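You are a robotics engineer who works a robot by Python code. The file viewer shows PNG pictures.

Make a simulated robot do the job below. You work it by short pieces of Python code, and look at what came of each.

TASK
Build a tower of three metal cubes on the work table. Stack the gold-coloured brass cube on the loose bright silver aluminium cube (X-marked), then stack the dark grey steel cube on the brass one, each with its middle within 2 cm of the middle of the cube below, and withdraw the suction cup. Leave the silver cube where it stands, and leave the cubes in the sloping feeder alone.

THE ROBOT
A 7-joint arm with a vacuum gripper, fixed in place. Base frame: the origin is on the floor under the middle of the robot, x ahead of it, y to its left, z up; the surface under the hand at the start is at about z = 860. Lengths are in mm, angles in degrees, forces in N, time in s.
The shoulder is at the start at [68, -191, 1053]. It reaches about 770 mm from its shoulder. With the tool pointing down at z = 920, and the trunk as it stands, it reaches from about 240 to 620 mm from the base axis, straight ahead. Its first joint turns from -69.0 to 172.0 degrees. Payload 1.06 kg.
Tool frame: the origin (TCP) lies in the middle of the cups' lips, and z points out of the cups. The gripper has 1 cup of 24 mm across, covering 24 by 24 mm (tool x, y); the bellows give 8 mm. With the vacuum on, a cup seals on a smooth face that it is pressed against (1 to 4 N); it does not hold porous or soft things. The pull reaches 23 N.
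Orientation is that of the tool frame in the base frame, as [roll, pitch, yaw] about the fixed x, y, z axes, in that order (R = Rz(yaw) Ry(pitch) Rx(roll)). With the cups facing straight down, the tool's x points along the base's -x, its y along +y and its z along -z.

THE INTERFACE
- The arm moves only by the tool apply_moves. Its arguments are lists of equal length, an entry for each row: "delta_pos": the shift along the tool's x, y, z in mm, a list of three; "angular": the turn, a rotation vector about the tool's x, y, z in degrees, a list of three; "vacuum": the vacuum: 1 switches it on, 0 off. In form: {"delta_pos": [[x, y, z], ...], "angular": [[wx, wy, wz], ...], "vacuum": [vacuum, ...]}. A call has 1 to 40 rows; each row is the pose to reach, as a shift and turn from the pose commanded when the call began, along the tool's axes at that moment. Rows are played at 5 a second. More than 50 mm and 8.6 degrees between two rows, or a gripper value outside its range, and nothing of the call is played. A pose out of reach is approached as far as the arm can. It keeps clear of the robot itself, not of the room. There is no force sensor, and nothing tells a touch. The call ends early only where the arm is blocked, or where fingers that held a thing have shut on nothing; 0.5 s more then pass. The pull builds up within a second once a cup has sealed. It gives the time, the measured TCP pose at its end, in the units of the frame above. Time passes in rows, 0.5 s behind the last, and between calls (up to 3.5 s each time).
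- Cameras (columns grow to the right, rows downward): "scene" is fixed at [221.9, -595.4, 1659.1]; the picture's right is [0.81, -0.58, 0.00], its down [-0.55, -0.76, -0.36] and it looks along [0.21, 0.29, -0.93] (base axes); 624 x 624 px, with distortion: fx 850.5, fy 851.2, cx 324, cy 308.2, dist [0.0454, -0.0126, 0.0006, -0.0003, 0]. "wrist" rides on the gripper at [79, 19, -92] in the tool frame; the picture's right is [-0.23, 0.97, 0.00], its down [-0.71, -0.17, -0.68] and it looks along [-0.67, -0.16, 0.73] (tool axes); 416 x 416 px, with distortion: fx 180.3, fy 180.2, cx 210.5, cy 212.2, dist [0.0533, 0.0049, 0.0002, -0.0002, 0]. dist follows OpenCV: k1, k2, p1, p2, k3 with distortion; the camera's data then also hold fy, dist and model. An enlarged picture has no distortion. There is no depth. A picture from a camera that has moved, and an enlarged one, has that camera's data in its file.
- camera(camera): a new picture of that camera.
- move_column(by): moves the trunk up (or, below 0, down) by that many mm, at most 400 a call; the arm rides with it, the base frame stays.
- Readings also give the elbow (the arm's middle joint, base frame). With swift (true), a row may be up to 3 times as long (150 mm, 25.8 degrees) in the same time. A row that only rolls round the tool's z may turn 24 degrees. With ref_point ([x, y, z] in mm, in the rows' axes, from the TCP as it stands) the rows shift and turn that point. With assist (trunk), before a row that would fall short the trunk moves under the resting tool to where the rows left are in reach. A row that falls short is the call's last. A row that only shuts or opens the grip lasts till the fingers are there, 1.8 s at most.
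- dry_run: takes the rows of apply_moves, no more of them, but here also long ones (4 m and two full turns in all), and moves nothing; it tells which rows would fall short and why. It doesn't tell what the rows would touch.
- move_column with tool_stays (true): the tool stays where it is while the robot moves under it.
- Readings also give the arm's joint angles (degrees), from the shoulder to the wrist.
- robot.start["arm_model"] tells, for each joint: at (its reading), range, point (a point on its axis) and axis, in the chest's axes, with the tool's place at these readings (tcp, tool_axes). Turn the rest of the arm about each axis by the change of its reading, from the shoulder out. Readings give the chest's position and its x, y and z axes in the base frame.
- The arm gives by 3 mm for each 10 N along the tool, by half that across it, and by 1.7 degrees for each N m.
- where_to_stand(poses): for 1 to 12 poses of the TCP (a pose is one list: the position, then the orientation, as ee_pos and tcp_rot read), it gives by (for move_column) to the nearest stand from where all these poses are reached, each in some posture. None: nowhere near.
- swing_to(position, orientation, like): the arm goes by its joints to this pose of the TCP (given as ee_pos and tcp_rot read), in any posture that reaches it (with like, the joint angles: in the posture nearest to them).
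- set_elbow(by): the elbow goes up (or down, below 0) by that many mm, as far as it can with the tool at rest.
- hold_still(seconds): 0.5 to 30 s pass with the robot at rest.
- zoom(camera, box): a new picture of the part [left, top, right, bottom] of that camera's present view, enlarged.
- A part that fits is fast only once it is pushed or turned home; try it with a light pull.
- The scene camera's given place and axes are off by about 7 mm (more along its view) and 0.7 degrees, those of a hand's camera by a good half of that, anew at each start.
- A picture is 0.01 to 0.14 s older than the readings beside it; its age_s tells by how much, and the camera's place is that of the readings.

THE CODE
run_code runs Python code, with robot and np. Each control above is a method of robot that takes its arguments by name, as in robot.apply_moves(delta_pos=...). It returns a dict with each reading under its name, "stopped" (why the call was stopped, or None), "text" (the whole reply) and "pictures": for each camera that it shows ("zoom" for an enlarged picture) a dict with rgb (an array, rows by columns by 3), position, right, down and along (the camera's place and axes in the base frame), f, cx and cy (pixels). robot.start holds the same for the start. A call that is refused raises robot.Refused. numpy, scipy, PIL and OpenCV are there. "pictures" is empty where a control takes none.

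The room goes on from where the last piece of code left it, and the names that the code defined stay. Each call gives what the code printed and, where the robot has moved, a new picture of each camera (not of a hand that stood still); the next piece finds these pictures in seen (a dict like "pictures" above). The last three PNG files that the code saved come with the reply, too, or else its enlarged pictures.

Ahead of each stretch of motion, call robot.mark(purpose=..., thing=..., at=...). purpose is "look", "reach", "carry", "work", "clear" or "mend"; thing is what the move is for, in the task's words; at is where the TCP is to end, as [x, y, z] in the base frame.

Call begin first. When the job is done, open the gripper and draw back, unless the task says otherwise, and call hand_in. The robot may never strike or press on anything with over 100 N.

Request:
begin()

```text
The code runs in /workdir/runs/start0.
clock: 0.0
ee_pos: [346.3, -303.4, 1102.2]
tcp_rot: [179.9, 0.1, 180.0]
joint angles: [31.5, 125.9, 30.4, 120.0, 136.6, -94.7, 41.6]
elbow: [86.5, -426.3, 1241.2]
trunk travel left (down, up): [-348.0, 145.0]
chest position: [49.5, 0.1, 1062.1]
chest axes: [[0.8673, 0.0, -0.4978], [0.0, 1.0, 0.0], [0.4978, 0.0, 0.8673]]
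at 0 s; pictures: scene, wrist
```

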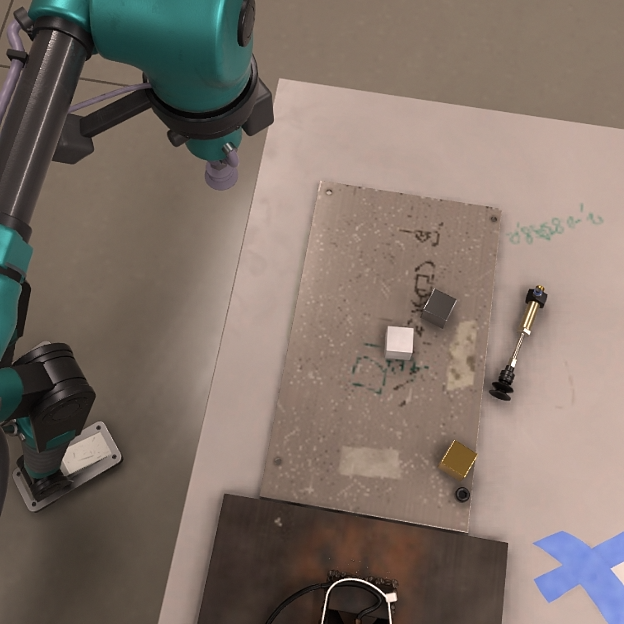

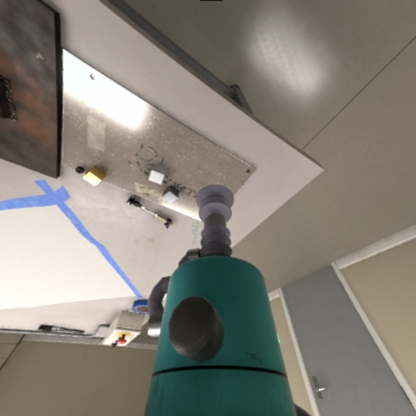

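```python
import json
from PIL import Image
print({k:v for k,v in robot.start.items() if k!='pictures'})
for k,p in robot.start['pictures'].items():
    print(k,{a:b for a,b in p.items() if a!='rgb'})
z1=robot.zoom(camera='scene',box=[370,275,474,379])
z2=robot.zoom(camera='scene',box=[406,415,510,519])
z3=robot.zoom(camera='wrist',box=[70,120,200,250])
for i,z in enumerate([z1,z2,z3]):
    p=z['pictures']['zoom']
    print({a:b for a,b in p.items() if a!='rgb'},p['rgb'].shape)
    Image.fromarray(p['rgb']).save(f'z{i+1}.png')
```

```text
{'stopped': None, 'text': 'clock: 0.0\nee_pos: [346.3, -303.4, 1102.2]\ntcp_rot: [179.9, 0.1, 180.0]\njoint angles: [31.5, 125.9, 30.4, 120.0, 136.6, -94.7, 41.6]\nelbow: [86.5, -426.3, 1241.2]\ntrunk travel left (down, up): [-348.0, 145.0]\nchest position: [49.5, 0.1, 1062.1]\nchest axes: [[0.8673, 0.0, -0.4978], [0.0, 1.0, 0.0], [0.4978, 0.0, 0.8673]]', 'clock': 0.0, 'ee_pos': [346.3, -303.4, 1102.2], 'tcp_rot': [179.9, 0.1, 180.0], 'joint angles': [31.5, 125.9, 30.4, 120.0, 136.6, -94.7, 41.6], 'elbow': [86.5, -426.3, 1241.2], 'trunk travel left (down, up)': [-348.0, 145.0], 'chest position': [49.5, 0.1, 1062.1], 'chest axes': [[0.8673, 0.0, -0.4978], [0.0, 1.0, 0.0], [0.4978, 0.0, 0.8673]], 'arm_model': {'at': [31.5, 125.91, 30.43, 119.99, 136.61, -94.74, 41.61], 'range': [[-66.0, 170.0], [-23.0, 147.0], [-147.0, 147.0], [2.0, 144.0], [-164.0, 164.0], [-115.0, 115.0], [-172.0, 172.0]], 'point': [[20.0, -124.4, 0.0], [20.0, -191.4, 0.0], [-7.7, -264.7, 45.2], [-57.4, -427.2, 173.8], [-3.7, -384.1, 237.2], [144.8, -303.1, 340.8], [172.3, -303.1, 293.2]], 'axis': [[0.0, -1.0, 0.0], [-0.8527, 0.0, -0.5225], [-0.3064, -0.81, 0.5001], [-0.7967, 0.5057, 0.3309], [0.6043, 0.6622, 0.4431], [0.5756, -0.7474, 0.3319], [0.4991, -0.0004, -0.8665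]], 'slides': [False, False, False, False, False, False, False], 'tcp': [236.2, -303.2, 182.2], 'tool_axes': [[-0.8665, -0.0005, -0.4991], [-0.0002, 1.0, -0.0006], [0.4991, -0.0004, -0.8665]]}}
scene {'position': array([ 221.9, -595.4, 1659.1]), 'right': array([ 0.8118, -0.5839,  0.    ]), 'down': array([-0.5452, -0.758 , -0.358 ]), 'along': array([ 0.209 ,  0.2906, -0.9337]), 'f': 850.5, 'cx': 324.0, 'cy': 308.2, 'fy': 851.2, 'dist': array([ 0.0454, -0.0126,  0.0006, -0.0003,  0.    ]), 'model': 'radial', 'age_s': 0.053}
wrist {'position': array([ 266.9, -282.9, 1195. ]), 'right': array([ 0.2355,  0.9719, -0.0013]), 'down': array([ 0.708 , -0.1708,  0.6853]), 'along': array([ 0.6658, -0.1623, -0.7283]), 'f': 180.3, 'cx': 210.5, 'cy': 212.2, 'fy': 180.2, 'dist': array([ 0.0533,  0.0049,  0.0002, -0.0002,  0.    ]), 'model': 'radial', 'age_s': 0.043}
{'position': array([ 221.9, -595.4, 1659.1]), 'right': array([ 0.8118, -0.5839,  0.    ]), 'down': array([-0.5452, -0.758 , -0.358 ]), 'along': array([ 0.209 ,  0.2906, -0.9337]), 'f': 5108.4, 'cx': -276.1, 'cy': 199.2, 'age_s': 0.053} (624, 624, 3)
{'position': array([ 221.9, -595.4, 1659.1]), 'right': array([ 0.8118, -0.5839,  0.    ]), 'down': array([-0.5452, -0.758 , -0.358 ]), 'along': array([ 0.209 ,  0.2906, -0.9337]), 'f': 5112.4, 'cx': -491.3, 'cy': -638.7, 'age_s': 0.053} (624, 624, 3)
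{'position': array([ 266.9, -282.9, 1195. ]), 'right': array([ 0.2355,  0.9719, -0.0013]), 'down': array([ 0.708 , -0.1708,  0.6853]), 'along': array([ 0.6658, -0.1623, -0.7283]), 'f': 582.6, 'cx': 444.2, 'cy': 294.0, 'age_s': 0.043} (416, 416, 3)
at 0 s; pictures: z1.png, z2.png, z3.png
```

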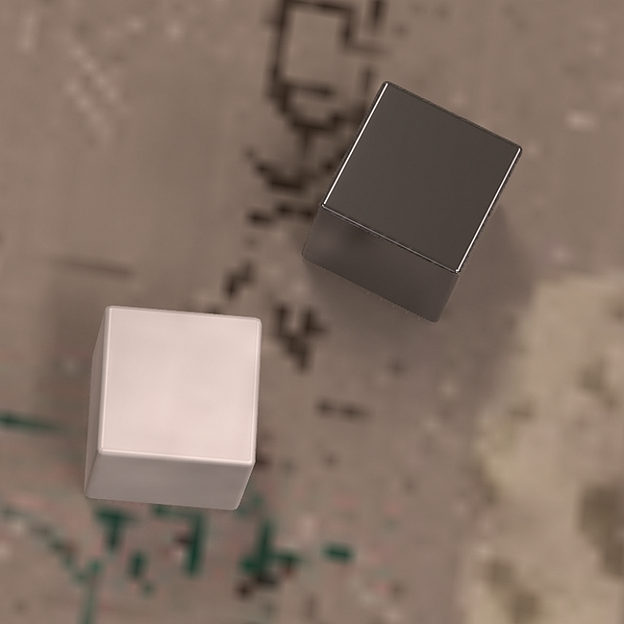

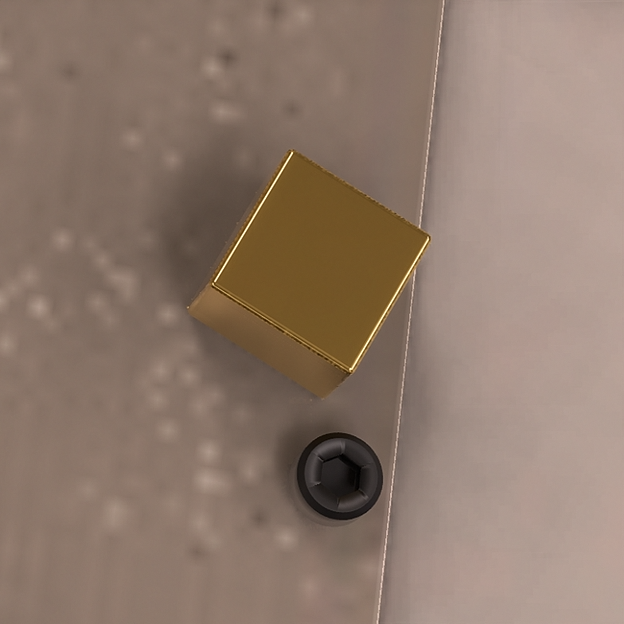

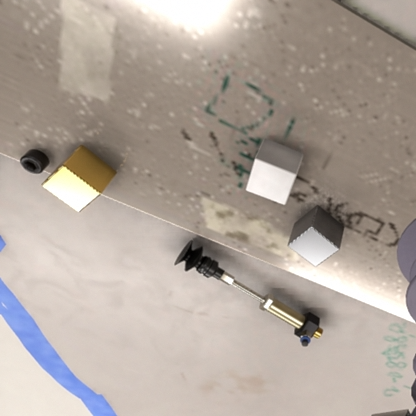

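```python
S1=z1['pictures']['zoom'];S2=z2['pictures']['zoom']
W1=robot.zoom(camera='wrist',box=[130,150,200,220])['pictures']['zoom']
W2=robot.zoom(camera='wrist',box=[60,140,130,210])['pictures']['zoom']
S3=robot.zoom(camera='scene',box=[260,464,420,624])['pictures']['zoom']
for n,p in [('w1',W1),('w2',W2),('s3',S3)]:
    print({a:b for a,b in p.items() if a!='rgb'},p['rgb'].shape)
    im=Image.fromarray(p['rgb'])
    if n[0]=='w': im=im.resize((832,832),Image.LANCZOS)
    im.save(n+'.png')
```

```text
{'position': array([ 266.9, -282.9, 1195. ]), 'right': array([ 0.2355,  0.9719, -0.0013]), 'down': array([ 0.708 , -0.1708,  0.6853]), 'along': array([ 0.6658, -0.1623, -0.7283]), 'f': 1077.7, 'cx': 476.9, 'cy': 369.4, 'age_s': 0.043} (416, 416, 3)
{'position': array([ 266.9, -282.9, 1195. ]), 'right': array([ 0.2355,  0.9719, -0.0013]), 'down': array([ 0.708 , -0.1708,  0.6853]), 'along': array([ 0.6658, -0.1623, -0.7283]), 'f': 1090.8, 'cx': 885.9, 'cy': 428.8, 'age_s': 0.043} (416, 416, 3)
{'position': array([ 221.9, -595.4, 1659.1]), 'right': array([ 0.8118, -0.5839,  0.    ]), 'down': array([-0.5452, -0.758 , -0.358 ]), 'along': array([ 0.209 ,  0.2906, -0.9337]), 'f': 3324.1, 'cx': 249.7, 'cy': -604.2, 'age_s': 0.053} (624, 624, 3)
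at 0 s; pictures: w1.png, w2.png, s3.png
```

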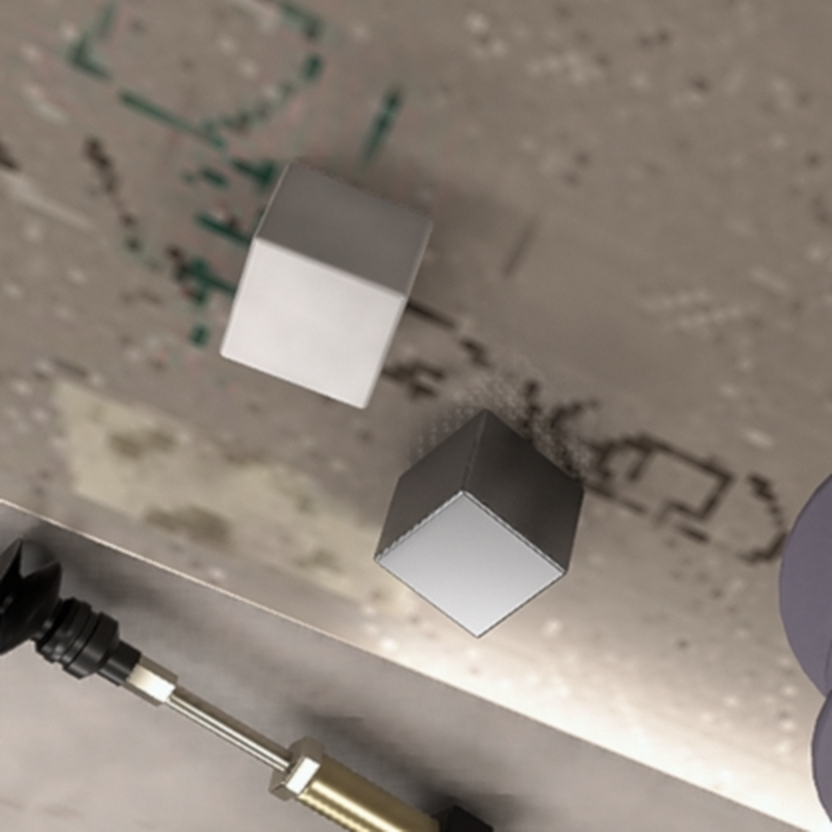

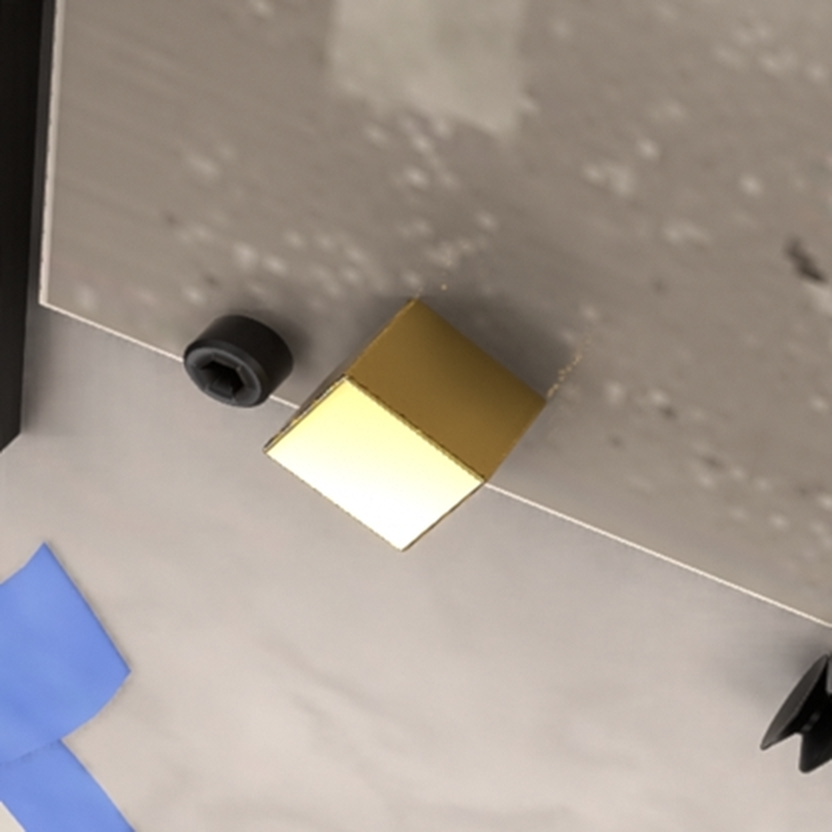

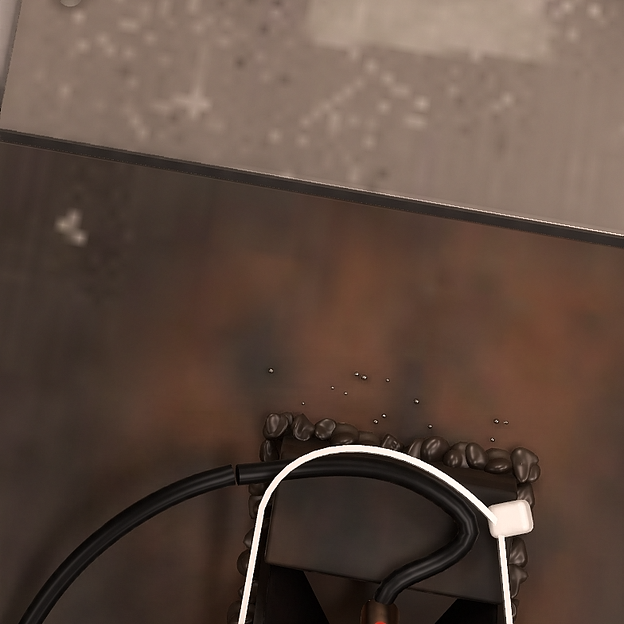

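```python
from scipy.optimize import least_squares
from scipy.spatial.transform import Rotation as Rot
def ray(p,u,v):
    d=p['right']*(u-p['cx'])/p['f']+p['down']*(v-p['cy'])/p.get('fy',p['f'])+p['along']
    return np.array(p['position'],float),d/np.linalg.norm(d)
def tri(rs):
    A=np.zeros((3,3));b=np.zeros(3)
    for o,d in rs:
        M=np.eye(3)-np.outer(d,d);A+=M;b+=M@o
    x=np.linalg.solve(A,b)
    return x,[np.linalg.norm(np.cross(x-o,d)) for o,d in rs]
h=lambda u,v:((u+.5)/2-.5,(v+.5)/2-.5)
# corner order: ccw from max x : maxx,maxy,minx,miny ; index 0-3 top, 4-7 bottom
obs={'silver':[(S1,'s',{0:(262,318),1:(107,306),2:(99,452),3:(254,464),6:(85,496),7:(237,510)}),
               (W1,'w',{0:h(366,409),1:h(407,295),2:h(257,236),3:h(220,355),6:h(292,159),5:h(433,216)})],
     'steel':[(S1,'s',{0:(522,148),1:(386,81),2:(322,206),3:(458,273),6:(303,255),7:(438,323)}),
              (W1,'w',{0:h(479,637),1:h(566,573),2:h(464,490),3:h(375,558),6:h(486,408),5:h(584,489),7:h(399,479)})],
     'brass':[(S2,'s',{0:(432,236),1:(291,149),2:(211,286),3:(352,374),6:(187,310),7:(324,399)}),
              (W2,'w',{0:h(403,551),1:h(485,481),2:h(346,376),3:h(264,452),6:h(417,296),5:h(548,400)})]}
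for n,o in obs.items():
    P={}
    for k in o[0][2]:
        if k in o[1][2]:
            P[k],e=tri([ray(o[0][0],*o[0][2][k]),ray(o[1][0],*o[1][2][k])]);print(n,k,P[k].round(1),np.round(e,1))
    print(' centre',np.mean([P[i] for i in range(4)],0).round(1),[round(np.linalg.norm(P[i]-P[(i+1)%4]),1) for i in range(4)])
C1=robot.zoom(camera='scene',box=[170,110,274,214])['pictures']['zoom']
C2=robot.zoom(camera='wrist',box=[175,175,255,255])['pictures']['zoom']
Image.fromarray(C1['rgb']).save('c1.png');Image.fromarray(C2['rgb']).resize((832,832),Image.LANCZOS).save('c2.png')
def proj(p,X):
    d=np.atleast_2d(X)-p['position']
    z=d@p['along']
    return np.c_[p['cx']+p['f']*(d@p['right'])/z,p['cy']+p.get('fy',p['f'])*(d@p['down'])/z]
print(proj(C1,np.array(robot.start['ee_pos'])),proj(C2,np.array(robot.start['ee_pos']))*2)
```

```text
silver 0 [ 446.7 -425.8  897.2] [3.3 3.3]
silver 1 [ 427.7 -410.   898. ] [3.4 3.4]
silver 2 [ 412.  -428.4  898.3] [3.2 3.2]
silver 3 [ 430.6 -444.2  898.1] [3.1 3.1]
silver 6 [ 411.5 -427.9  875.2] [3.2 3.2]
 centre [ 429.2 -427.1  897.9] [np.float64(24.7), np.float64(24.2), np.float64(24.4), np.float64(24.4)]
steel 0 [ 499.  -427.2  895.4] [3.3 3.3]
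steel 1 [ 487.9 -405.8  896.7] [3.4 3.4]
steel 2 [ 466.3 -416.5  896.8] [3.2 3.2]
steel 3 [ 477.  -437.9  896.1] [3.2 3.2]
steel 6 [ 465.7 -416.   873.6] [3.5 3.5]
steel 7 [ 476.7 -437.9  873.1] [3.2 3.2]
 centre [ 482.6 -421.8  896.2] [np.float64(24.2), np.float64(24.1), np.float64(24.0), np.float64(24.5)]
brass 0 [ 420.6 -553.5  897. ] [2.2 2.2]
brass 1 [ 411.4 -531.   897.8] [2.3 2.3]
brass 2 [ 389.1 -539.9  897.8] [2. 2.]
brass 3 [ 398.1 -562.3  897.3] [1.9 1.9]
brass 6 [ 388.8 -539.   874.4] [2.2 2.2]
 centre [ 404.8 -546.7  897.5] [np.float64(24.3), np.float64(24.0), np.float64(24.1), np.float64(24.1)]
[[360.26897524 460.43335103]] [[352.42620768 327.89272402]]
at 0 s; pictures: c1.png, c2.png
```

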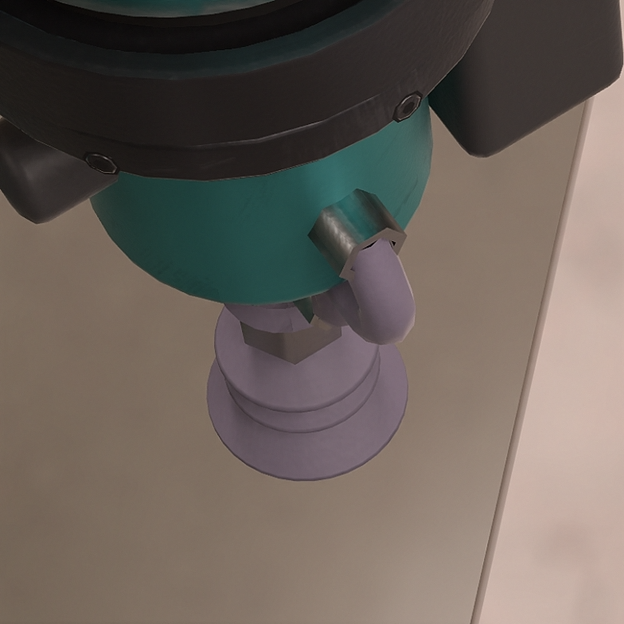

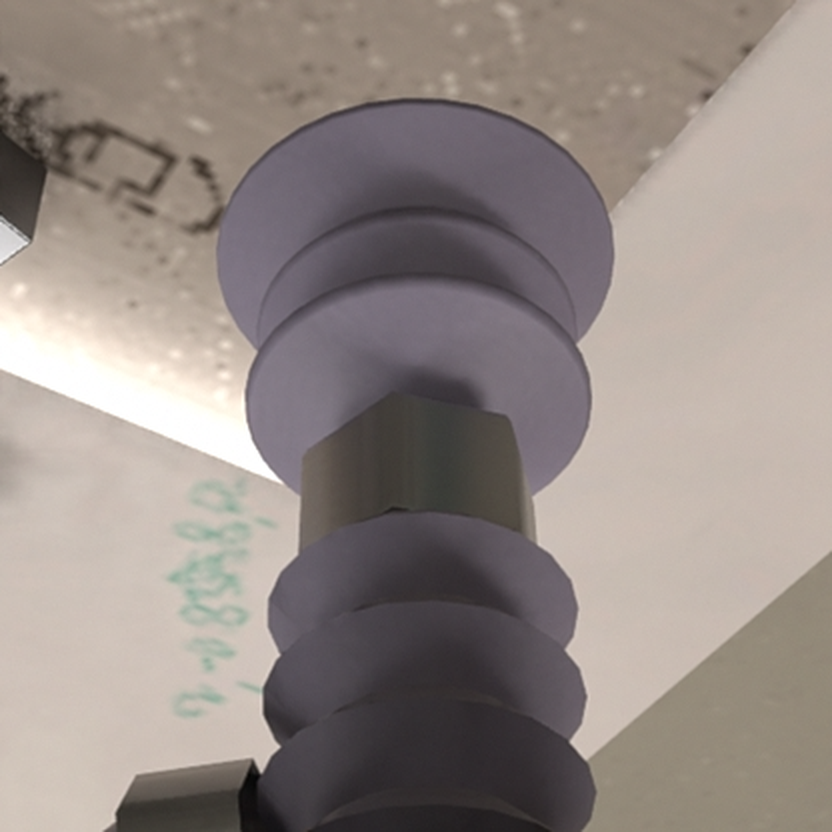

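```python
F1=robot.zoom(camera='wrist',box=[0,40,110,150])['pictures']['zoom']
Image.fromarray(F1['rgb']).resize((832,832),Image.LANCZOS).save('f1.png')
F2=robot.zoom(camera='scene',box=[308,520,412,624])['pictures']['zoom']
a=(255*(F2['rgb']/255.)**0.55).astype(np.uint8)
Image.fromarray(a).save('f2.png')
def onz(p,u,v,z):
    o,d=ray(p,u,v);return o+d*(z-o[2])/d[2]
for uv in [(265,415),(535,450),(250,624),(515,624)]: print(onz(S3,*uv,872).round(0))
print(robot.where_to_stand(poses=[[405,-547,895,180,0,180],[429,-427,920,180,0,180],[483,-422,895,180,0,180],[405,-547,960,180,0,180]]))
```

```text
[ 256. -554.  872.]
[ 301. -595.  872.]
[ 228. -588.  872.]
[ 275. -622.  872.]
{'stopped': None, 'text': 'by: 0.0', 'by': 0.0, 'pictures': {}}
at 0 s; pictures: scene, wrist, f1.png, f2.png
```

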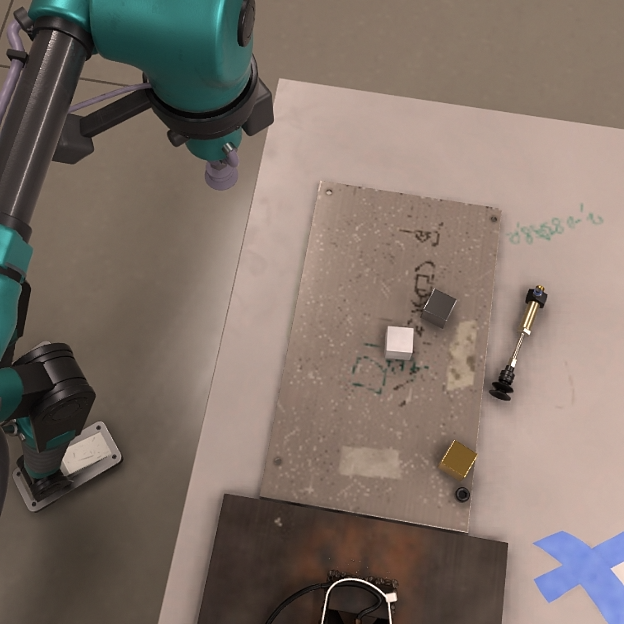

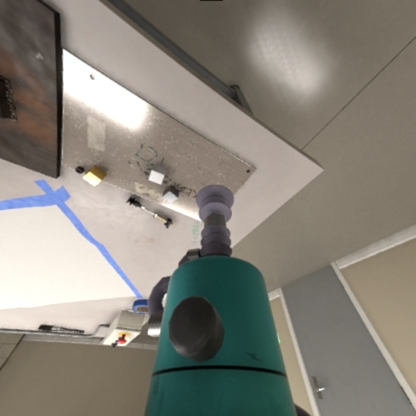

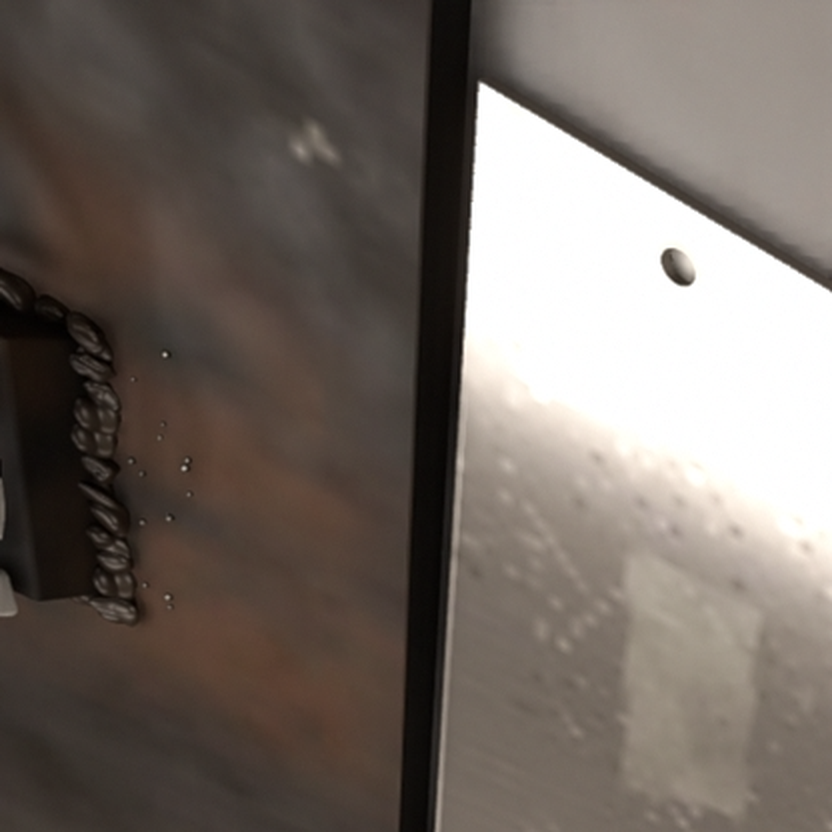

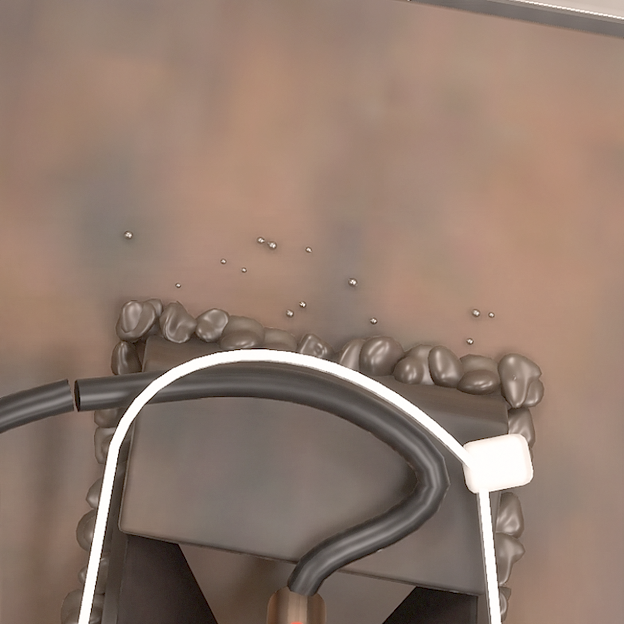

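```python
import cv2
from scipy.ndimage import map_coordinates, gaussian_filter
def edge_search(img,pts,nrm,w,sig=0.8):
    I=[gaussian_filter(img[...,c].astype(float),sig) for c in range(3)]
    t=np.arange(-w,w+.01,.25);out=[];st=[]
    for p,n in zip(pts,nrm):
        q=p[None]+t[:,None]*n[None]
        v=np.stack([map_coordinates(i,[q[:,1],q[:,0]],order=1,mode='nearest') for i in I],1)
        g=np.linalg.norm(np.gradient(v,.25,axis=0),axis=1);g=gaussian_filter(g,1.5)
        k=g.argmax();out.append(q[k]);st.append(g[k])
    return np.array(out),np.array(st)
def ell(c,a,b,angs):
    t=np.radians(angs);p=np.c_[c[0]+a*np.cos(t),c[1]+b*np.sin(t)];n=np.c_[np.cos(t)/a,np.sin(t)/b]
    return p,n/np.linalg.norm(n,axis=1)[:,None]
rimW,_=edge_search(C2['rgb'],*ell(h(415,247),99,74,np.arange(160,381,6)),5)
rimS,_=edge_search(C1['rgb'],*ell((307.5,391),101,90,np.arange(-20,201,6)),5)
def show(p,pts,name,sc=2,lines=[]):
    im=cv2.resize(p['rgb'],None,fx=sc,fy=sc,interpolation=cv2.INTER_CUBIC)
    T=lambda q:tuple(int(round(((x+.5)*sc-.5)*16)) for x in q)
    for q in pts: cv2.circle(im,T(q),24,(255,0,0),-1,cv2.LINE_AA,4)
    for a,b in lines: cv2.line(im,T(a),T(b),(0,255,0),1,cv2.LINE_AA,4)
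    Image.fromarray(im).save(name)
show(C2,rimW,'a.png');show(C1,rimS,'b.png',1)
def pose(r): return np.array(r['ee_pos'],float),Rot.from_euler('xyz',r['tcp_rot'],degrees=True).as_matrix()
P0,R0=pose(robot.start)
def corr(p,c):
    A=np.stack([p['right'],p['down'],p['along']],1)
    B=A@Rot.from_rotvec(np.radians(c[3:6])).as_matrix()
    q=dict(p);q['position']=p['position']+A@c[:3];q['right'],q['down'],q['along']=B.T
    return q
def corners(x,y,zt,yaw,s,hh=None):
    hh=s if hh is None else hh
    a=np.radians(yaw+np.arange(4)*90);r=s/np.sqrt(2)
    t=np.c_[x+r*np.cos(a),y+r*np.sin(a),np.full(4,zt)]
    return np.r_[t,t-[0,0,hh]]
def rimres(p,pts,P,R,rad):
    o=[]
    for u,v in pts:
        c,d=ray(p,u,v);n=R[:,2];X=c+d*((P-c)@n)/(d@n);o.append(np.linalg.norm(X-P)-rad)
    return np.array(o)
names=['silver','steel','brass']
def res(x):
    cs,cw=x[:6],x[6:12];zt,s,rad=x[12:15]
    r=[cs/np.array([4,4,7,.5,.5,.5]),cw/np.array([3,3,4,.3,.3,.3]),[(rad-12)/.1]]
    r.append(rimres(corr(C2,cw),rimW,P0,R0,rad)/.3);r.append(rimres(corr(C1,cs),rimS,P0,R0,rad)/1.)
    for i,n in enumerate(names):
        cx,cy,yaw=x[15+3*i:18+3*i];K=corners(cx,cy,zt,yaw,s)
        for p,k,o in obs[n]:
            q=corr(p,cs if k=='s' else cw)
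            r.append((proj(q,K[list(o)])-np.array(list(o.values()))).ravel()/(2 if k=='s' else 1))
    return np.concatenate(r)
x0=np.r_[np.zeros(12),897,24.3,12,429,-427,4,483,-422,-18,405,-547,-23]
f=least_squares(res,x0);sd=np.sqrt(np.diag(np.linalg.inv(f.jac.T@f.jac)))
np.set_printoptions(suppress=True,linewidth=150)
print(f.x.round(2));print(sd.round(2),np.sqrt(np.mean(f.fun**2)))
```

```text
[   0.18   -2.96    7.38   -0.85    0.57   -0.56   -3.56    3.36    8.57   -0.21   -0.14    0.13  891.13   24.22   12.13  435.41 -435.61    4.98
  488.21 -430.09  -18.38  411.29 -555.62  -23.26]
[2.46 1.91 5.42 0.17 0.23 0.25 0.45 0.35 0.95 0.18 0.23 0.2  3.08 0.25 0.09 1.63 1.38 0.42 2.08 1.41 0.43 1.74 2.46 0.4 ] 0.49731974671937995
at 0 s; pictures: a.png, b.png
```

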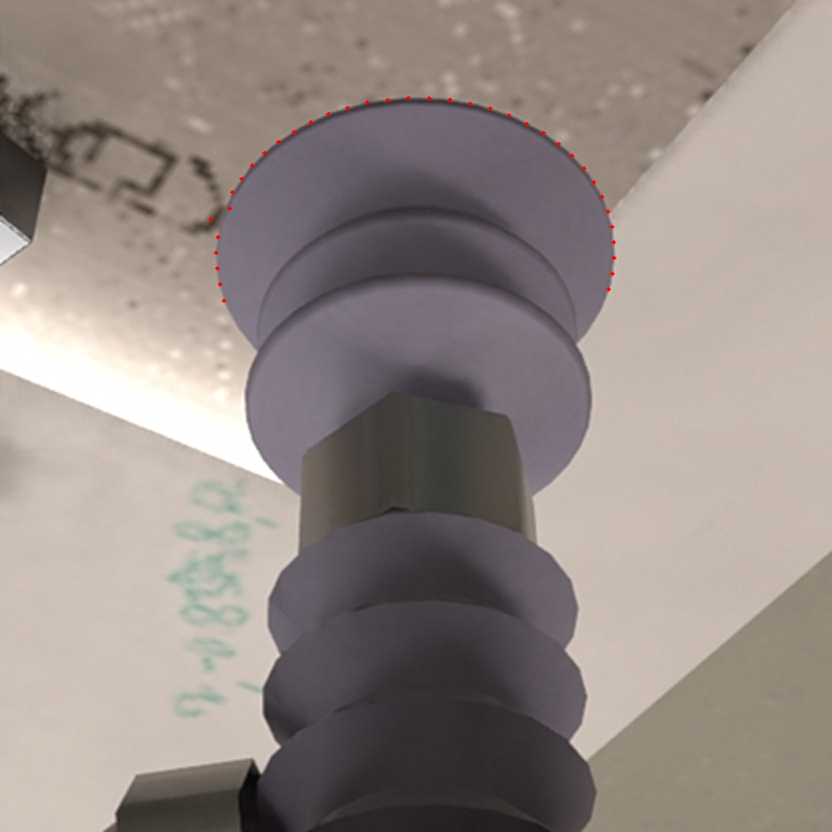

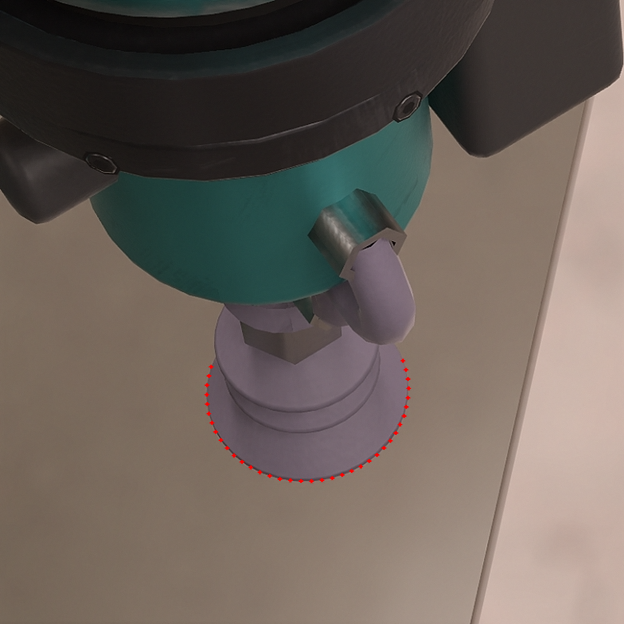

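```python
Rd=Rot.from_euler('xyz',[180,0,180],degrees=True).as_matrix()
cmdP,cmdR=P0.copy(),R0.copy()
def rows(pts,vac,Rt=None):
    pts=np.atleast_2d(np.array(pts,float));n=len(pts)
    Rt=cmdR if Rt is None else Rt
    rv=np.degrees(Rot.from_matrix(cmdR.T@Rt).as_rotvec())
    s=np.arange(1,n+1)/n;s=s*s*(3-2*s)
    return dict(delta_pos=((pts-cmdP)@cmdR).round(3).tolist(),angular=(s[:,None]*rv).round(4).tolist(),vacuum=[vac]*n if np.isscalar(vac) else list(vac))
def go(pts,vac,Rt=None):
    global cmdP,cmdR,last
    last=robot.apply_moves(**rows(pts,vac,Rt))
    cmdP=np.array(pts[-1],float);cmdR=cmdR if Rt is None else Rt
    print(last['text'],'\nstopped',last['stopped'],'cmd',cmdP.round(1));return last
def bez(ctrl,n):
    from math import comb
    ctrl=np.array(ctrl,float);m=len(ctrl)-1;t=np.linspace(0,1,400)[:,None]
    B=sum(comb(m,i)*t**i*(1-t)**(m-i)*ctrl[i] for i in range(m+1))
    L=np.r_[0,np.cumsum(np.linalg.norm(np.diff(B,axis=0),axis=1))]
    s=np.arange(1,n+1)/n;s=s*s*(3-2*s)*L[-1]
    return np.stack([np.interp(s,L,B[:,k]) for k in range(3)],1)
T1=np.array([411.3,-555.6,932])
path=bez([cmdP,T1+[0,0,70],T1],12)
print(np.linalg.norm(np.diff(np.r_[[cmdP],path],axis=0),axis=1).round())
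print(robot.dry_run(**rows(np.r_[path,[[411.3,-555.6,885],[411,-555,930],[435,-435,930],[435,-435,912],[488,-430,930],[488,-430,885],[488,-430,960],[435,-435,960]]],0,Rd))['text'])
```

```text
[ 6. 17. 26. 33. 38. 40. 40. 38. 33. 26. 17.  6.]
every row is in reach
at 0 s; pictures: scene, wrist
```

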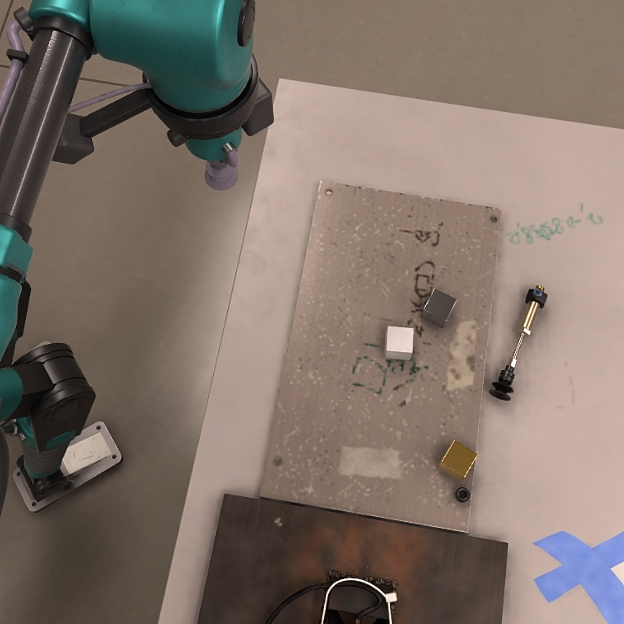

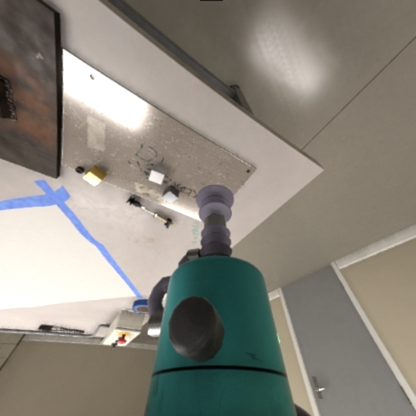

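```python
robot.mark(purpose='reach',thing='brass cube',at=[411.3,-555.6,891])
r1=go(path,0,Rd)
P1,R1=pose(r1)
X=f.x.copy()
def zoom_at(cam,Xw,size,cur):
    p=corr(cur,X[:6] if cam=='scene' else X[6:12])
    u,v=proj(p,np.array(Xw,float))[0]
    xn,yn=(u-p['cx'])/p['f'],(v-p['cy'])/p['f'];r2=xn*xn+yn*yn;k=1+p['dist'][0]*r2+p['dist'][1]*r2*r2
    u,v=p['cx']+p['f']*xn*k,p['cy']+p['f']*yn*k
    N=p['rgb'].shape[0];l=int(np.clip(u-size/2,0,N-size));t=int(np.clip(v-size/2,0,N-size))
    return robot.zoom(camera=cam,box=[l,t,l+size,t+size])['pictures']['zoom']
cw_=robot.camera(camera='wrist')['pictures']['wrist']
B1=zoom_at('wrist',[411.3,-555.6,881],70,cw_)
A1=zoom_at('wrist',[435.4,-435.6,881],70,cw_)
T1p=zoom_at('wrist',[488,-430,881],70,cw_)
for n,p in [('a',B1),('b',A1),('c',T1p)]: show(p,[],n+'.png')
```

```text
clock: 2.9
ee_pos: [412.8, -555.9, 934.1]
tcp_rot: [179.9, 0.1, 180.0]
joint angles: [6.8, 108.3, 16.8, 85.7, 107.3, -84.1, 1.1]
elbow: [132.0, -474.2, 1136.3]
joints allow a turn about the tool's z of: [200.0, -170.0]
trunk travel left (down, up): [-348.0, 145.0]
chest position: [49.5, 0.1, 1062.1]
chest axes: [[0.8673, 0.0, -0.4978], [0.0, 1.0, 0.0], [0.4978, 0.0, 0.8673]] 
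stopped None cmd [ 411.3 -555.6  932. ]
at 3 s; pictures: scene, wrist, a.png, b.png, c.png
```

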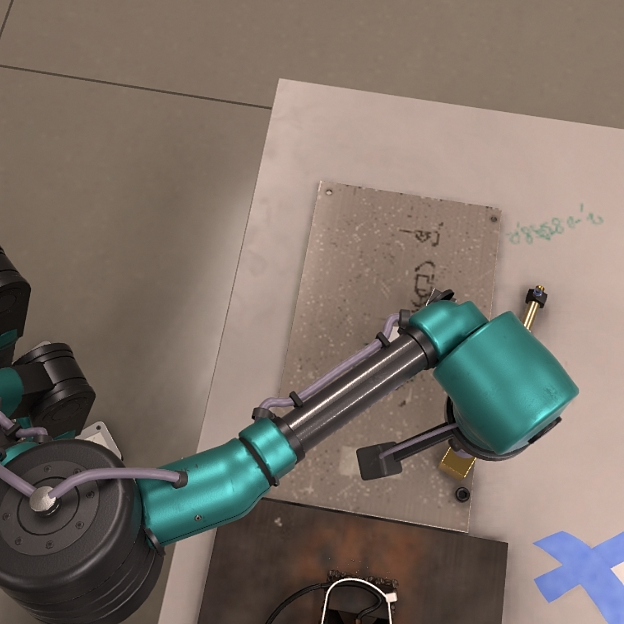

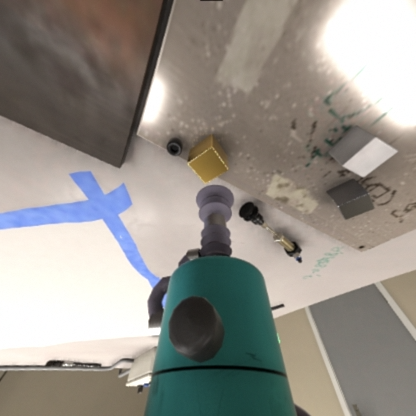

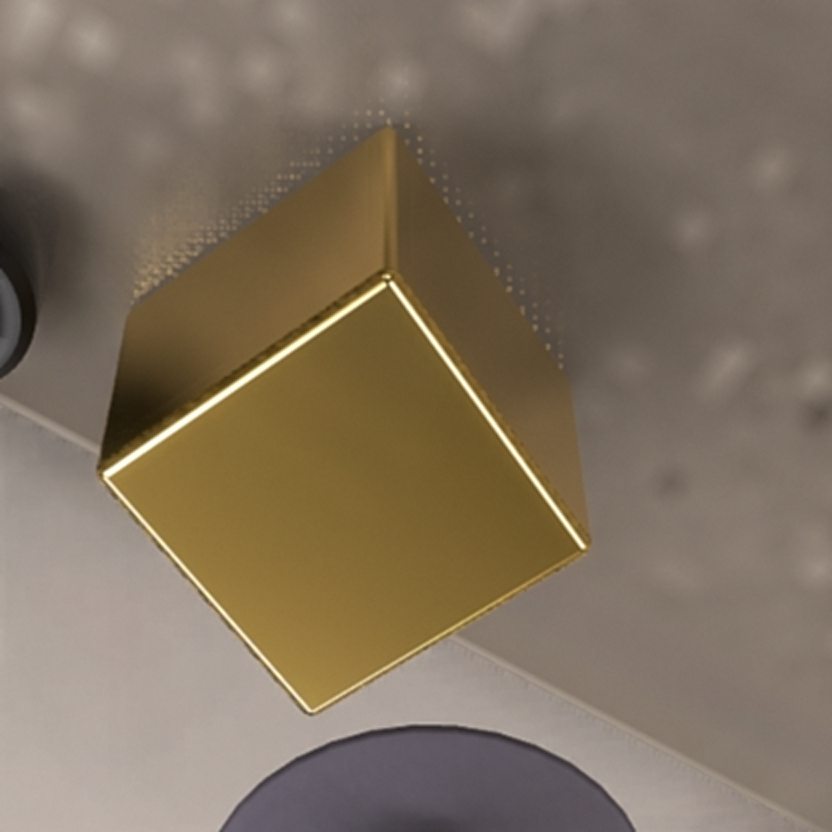

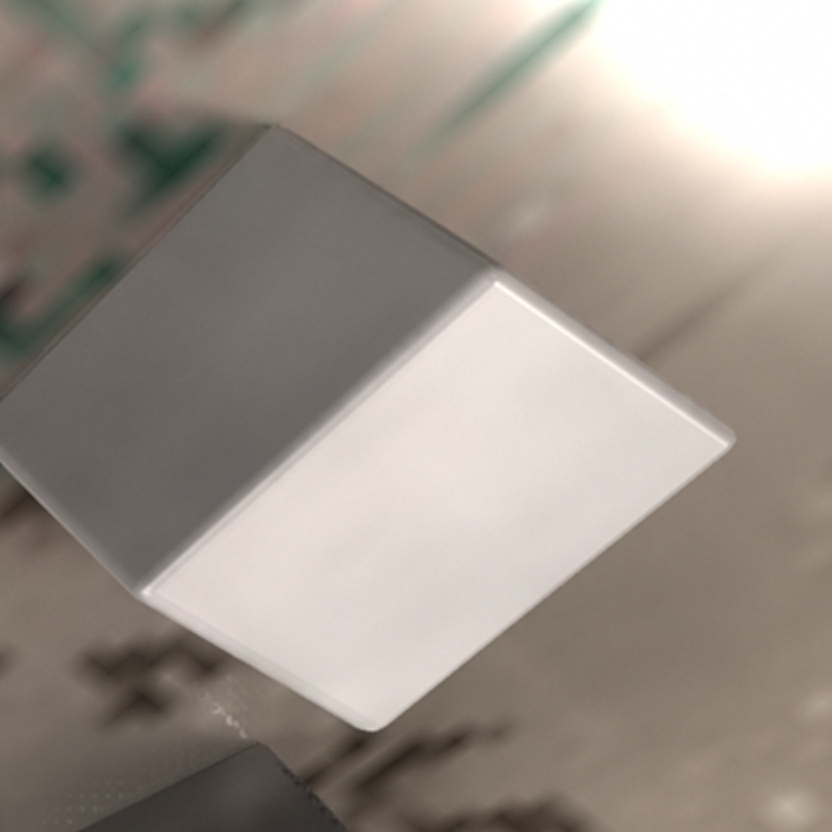

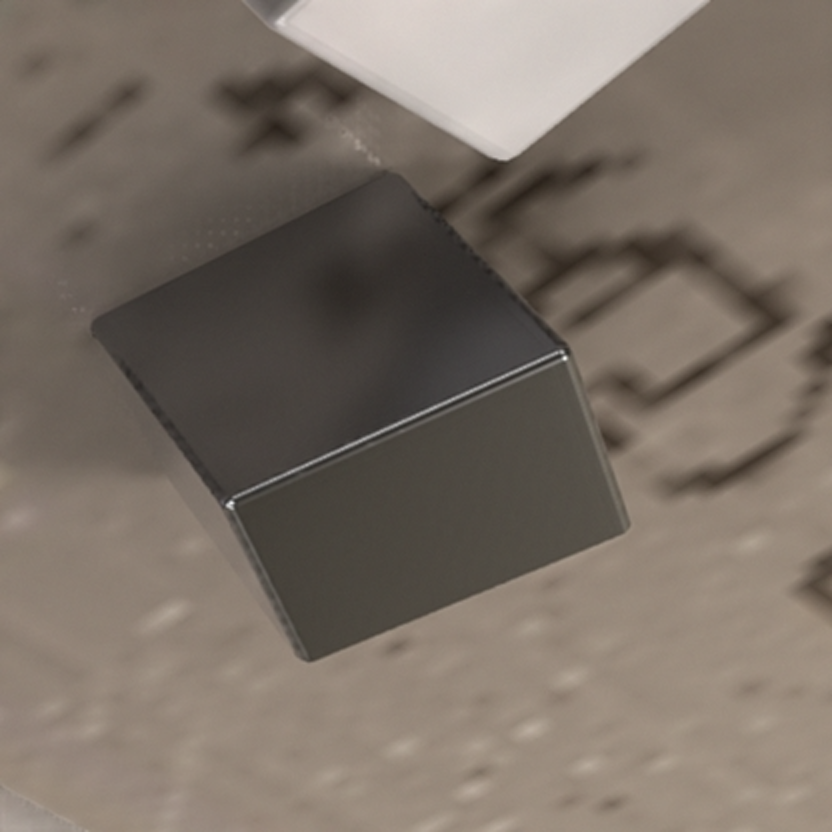

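```python
rr=robot.camera(camera='wrist');print(rr['text'],rr['pictures']['wrist']['position'],B1['position'],cw_['position'])
print((B1['position']-P1)@R1,(C2['position']-P0)@R0)
obs['brass'].append((B1,'w',{0:h(311,715),1:h(590,548),2:h(389,277),3:h(100,474),6:h(391,125),7:h(130,309),5:h(571,380)}))
obs['silver'].append((A1,'w',{0:h(372,731),1:h(734,440),2:h(494,274),3:h(141,595),6:h(277,124)}))
obs['steel'].append((T1p,'w',{0:h(306,661),1:h(629,529),2:h(566,351),3:h(229,503),6:h(392,171),7:h(91,326)}))
def res(x):
    cs,cw=x[:6],x[6:12];zt,s,rad=x[12:15];hh=x[24];d0=x[25:31]
    r=[cs/np.array([4,4,7,.5,.5,.5]),cw/np.array([3,3,4,.3,.3,.3]),[(rad-12)/.1,(hh-s)/.3],d0/np.array([.5,.5,.5,.08,.08,.08])]
    r.append(rimres(corr(C2,cw),rimW,P0,R0,rad)/.3);r.append(rimres(corr(C1,cs),rimS,P0,R0,rad)/2.)
    for i,n in enumerate(names):
        cx,cy,yaw=x[15+3*i:18+3*i];K=corners(cx,cy,zt,yaw,s,hh)
        for p,k,o in obs[n]:
            q=corr(p,cs if k=='s' else cw+(d0 if (p is W1 or p is W2) else 0))
            r.append((proj(q,K[list(o)])-np.array(list(o.values()))).ravel()/(2 if k=='s' else 1.3))
    return np.concatenate(r)
f=least_squares(res,np.r_[X[:24],24.3,np.zeros(6)],loss='soft_l1');sd=np.sqrt(np.diag(np.linalg.inv(f.jac.T@f.jac)))
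print(f.x.round(2));print(sd.round(2),np.sqrt(np.mean(f.fun**2)),np.abs(f.fun).max())
```

```text
taken [ 333.6 -536.3 1026.1] [ 333.6 -536.3 1026.1] [ 333.6 -536.3 1026.1]
[ 79.03930916  19.76078137 -92.10374111] [ 79.23791259  20.66217687 -92.90251695]
[  -0.22   -1.59   -4.82   -0.88    0.74   -0.61   -3.04    2.95    7.08   -0.46   -0.41    0.01  888.56   24.53   12.29  437.48 -439.04    4.79
  491.15 -433.29  -18.3   412.85 -561.19  -23.31   24.65    0.16   -0.03   -0.13    0.02    0.01    0.03]
[2.87 2.71 1.68 0.21 0.24 0.14 0.25 0.32 1.55 0.16 0.12 0.14 1.44 0.09 0.17 1.03 0.28 0.3  1.13 0.34 0.31 1.07 0.29 0.3  0.19 0.51 0.46 0.51 0.08
 0.07 0.07] 0.6203460203354867 2.8767844932763786
at 3 s; pictures: none, as the robot has not moved
```

```python
X=f.x.copy()
RB=0.8
def cube_edges(x,y,zt,yaw,s,rb):
    K=corners(x,y,zt-rb,yaw,s-2*rb)
    a=np.radians(yaw+45+np.arange(4)*90);N=np.c_[np.cos(a),np.sin(a),np.zeros(4)];up=np.array([0,0,1.])
    E=[]
    for i in range(4):
        j=(i+1)%4
        E+=[(K[i],K[j],N[i],up),(K[i+4],K[j+4],N[i],-up),(K[i],K[i+4],N[i],N[i-1])]
    return E
def sil_obs(p,q,par,w=3,rb=RB,minst=3):
    out=[]
    for k,(a,b,n1,n2) in enumerate(cube_edges(*par,rb)):
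        v=q['position']-(a+b)/2;v/=np.linalg.norm(v)
        if (v@n1)*(v@n2)>=0 or min(abs(v@n1),abs(v@n2))<0.07: continue
        m=np.cross(b-a,v);m/=np.linalg.norm(m);m*=np.sign(m@(n1+n2))
        Q=a+np.linspace(.1,.9,9)[:,None]*(b-a)+m*rb
        u=proj(q,Q);t=u[-1]-u[0];n=np.array([-t[1],t[0]])/np.linalg.norm(t)
        ok=(u>w+2).all(1)&(u<p['rgb'].shape[0]-w-3).all(1)
        if not ok.any(): continue
        e,st=edge_search(p['rgb'],u[ok],np.tile(n,(ok.sum(),1)),w)
        if (st>minst).sum()>2: out.append((k,e[st>minst]))
    return out
def sil_res(q,par,so,rb):
    E=cube_edges(*par,rb);r=[]
    for k,e in so:
        a,b,n1,n2=E[k];v=q['position']-(a+b)/2
        m=np.cross(b-a,v);m/=np.linalg.norm(m);m*=np.sign(m@(n1+n2))
        u=proj(q,np.array([a,b])+m*rb);t=u[1]-u[0];n=np.array([-t[1],t[0]])/np.linalg.norm(t)
        r.append((e-u[0])@n/(2 if k%3==1 else 1))
    return np.concatenate(r)
Z3=z3['pictures']['zoom']
G1=robot.zoom(camera='wrist',box=[256,90,416,250])['pictures']['zoom']
G2=robot.zoom(camera='wrist',box=[160,0,320,160])['pictures']['zoom']
def ortho(q,c,z,half=16,step=.3):
    g=np.arange(-half,half+.01,step);xx,yy=np.meshgrid(g+c[0],g+c[1])
    u=proj(q,np.c_[xx.ravel(),yy.ravel(),np.full(xx.size,z)])
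    if u.min()<0 or u.max()>q['rgb'].shape[0]-1: return None
    mask=np.zeros(q['rgb'].shape[:2],np.uint8)
    for i in range(3):
        K=proj(q,corners(*X[15+3*i:17+3*i],X[12]+1,X[17+3*i],28,30));cv2.fillConvexPoly(mask,cv2.convexHull(K.astype(np.int32)),1)
    if mask[u[:,1].astype(int),u[:,0].astype(int)].any(): return None
    I=map_coordinates(q['rgb'].mean(2),[u[:,1],u[:,0]],order=1).reshape(xx.shape)
    I=np.log(I+5);return (gaussian_filter(I,2.5)-gaussian_filter(I,9)).astype(np.float32)
groups={'s':[S1,S2,S3],'w0':[W1,W2,Z3],'w1':[B1,G1,G2]}
zp=X[12]-24.8;tracks=[]
for cx in np.arange(300,540,9):
  for cy in np.arange(-560,-370,9):
    got={}
    for g,ps in groups.items():
        for p in ps:
            q=corr(p,X[:6] if g=='s' else X[6:12]);I=ortho(q,(cx,cy),zp,9)
            if I is not None: got[g]=(p,q,I);break
    if 's' not in got or len(got)<2: continue
    ref=got['s'][2][8:-8,8:-8];tr=[('s',got['s'][0],proj(got['s'][1],np.array([cx,cy,zp]))[0])]
    gy,gx=np.gradient(ref);ev=np.linalg.eigvalsh(np.cov(gx.ravel(),gy.ravel()))
    if ev[0]<.3*ev[1] or ref.std()<.012: continue
    for g in ('w0','w1'):
        if g not in got: continue
        M=cv2.matchTemplate(got[g][2],ref,cv2.TM_CCOEFF_NORMED);j,i=np.unravel_index(M.argmax(),M.shape)
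        if M.max()<.9 or min(i,j)<1 or max(i,j)>15: continue
        di=.5*(M[j,i-1]-M[j,i+1])/(M[j,i-1]-2*M[j,i]+M[j,i+1]);dj=.5*(M[j-1,i]-M[j+1,i])/(M[j-1,i]-2*M[j,i]+M[j+1,i])
        tr.append((g,got[g][0],proj(got[g][1],np.array([cx+.3*(i+di-8),cy+.3*(j+dj-8),zp]))[0]))
    if len(tr)>1: tracks.append(tr)
print(len(tracks),sum(len(t)==3 for t in tracks))
SO=[]
for i,n in enumerate(names):
    for j,(p,k,o) in enumerate(obs[n]):
        g=['s','w0','w1'][j];q=corr(p,X[:6] if g=='s' else X[6:12])
        SO.append((i,g,p,sil_obs(p,q,(X[15+3*i],X[16+3*i],X[12]+.2,X[17+3*i],25))))
show(B1,np.concatenate([e for k,e in SO[8][3]]),'a.png');show(S1,np.concatenate([e for k,e in SO[0][3]+SO[3][3]]),'b.png')
def res2(x,radsd=.5):
    cs,cw=x[:6],x[6:12];zt,s,rad=x[12:15];rb=x[24];d0=x[25:31];n0=x[31:34]
    C={'s':cs,'w0':cw+d0,'w1':cw};cache={}
    def cc(p,g):
        if id(p) not in cache: cache[id(p)]=corr(p,C[g])
        return cache[id(p)]
    r=[cs/np.array([4,4,7,.5,.5,.5]),cw/np.array([3,3,4,.3,.3,.3]),[(rad-12)/radsd,(rb-.8)/.3],d0/np.array([.7,.7,.7,.1,.1,.1]),n0/.6]
    r.append(rimres(cc(C2,'w0'),rimW,P0+n0,R0,rad)/.15);r.append(rimres(cc(C1,'s'),rimS,P0+n0,R0,rad)/.15)
    for i,g,p,so in SO: r.append(sil_res(cc(p,g),(x[15+3*i],x[16+3*i],zt,x[17+3*i],s),so,rb)/1.2)
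    for tr in tracks:
        Q=onz(cc(tr[0][1],'s'),*tr[0][2],zt-s)
        for g,p,uv in tr[1:]: r.append((onz(cc(p,g),*uv,zt-s)-Q)[:2]/.25)
    return np.concatenate(r)
f2=least_squares(res2,np.r_[X[:24],.8,np.zeros(9)],loss='soft_l1');sd=np.sqrt(np.diag(np.linalg.inv(f2.jac.T@f2.jac)))
print(f2.x.round(2));print(sd.round(2),np.sqrt(np.mean(f2.fun**2)),np.abs(f2.fun).max())
def cup_from_cam(p,x):
    q0=corr(C2,x[6:12]+x[25:31]);A0=np.stack([q0['right'],q0['down'],q0['along']],1)
    loc=(P0+x[31:34]-q0['position'])@A0
    q=corr(p,x[6:12]);return q['position']+np.stack([q['right'],q['down'],q['along']],1)@loc
Cv=np.linalg.inv(f2.jac.T@f2.jac)
rel=lambda x:np.array([x[21],x[22],x[12]])-cup_from_cam(B1,x)
print('cup',cup_from_cam(B1,f2.x),'rel',rel(f2.x),np.std([rel(x) for x in np.random.multivariate_normal(f2.x,Cv,200)],0))
```

```text
25 14
[   0.79   -1.21   -6.73   -0.89    0.62   -0.44   -2.69    2.95    4.63   -0.44   -0.75   -0.06  890.06   25.13   12.54  435.98 -439.46    4.81
  489.47 -433.83  -18.32  410.85 -561.47  -23.62    0.82   -0.17    0.01    0.2    -0.01    0.26    0.18   -0.11    0.11   -0.05]
[2.37 1.48 1.84 0.11 0.2  0.15 0.83 0.8  0.99 0.1  0.16 0.13 1.09 0.13 0.05 0.92 0.8  0.29 1.01 0.86 0.35 1.   0.96 0.38 0.23 0.69 0.58 0.7  0.07
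 0.13 0.06 0.61 0.6  0.6 ] 0.5705888034940056 4.192894466219339
cup [ 412.67594734 -556.58402959  933.29462728] rel [ -1.82788333  -4.89095992 -43.23837148] [0.37839699 0.1891994  0.57445441]
at 3 s; pictures: a.png, b.png
```

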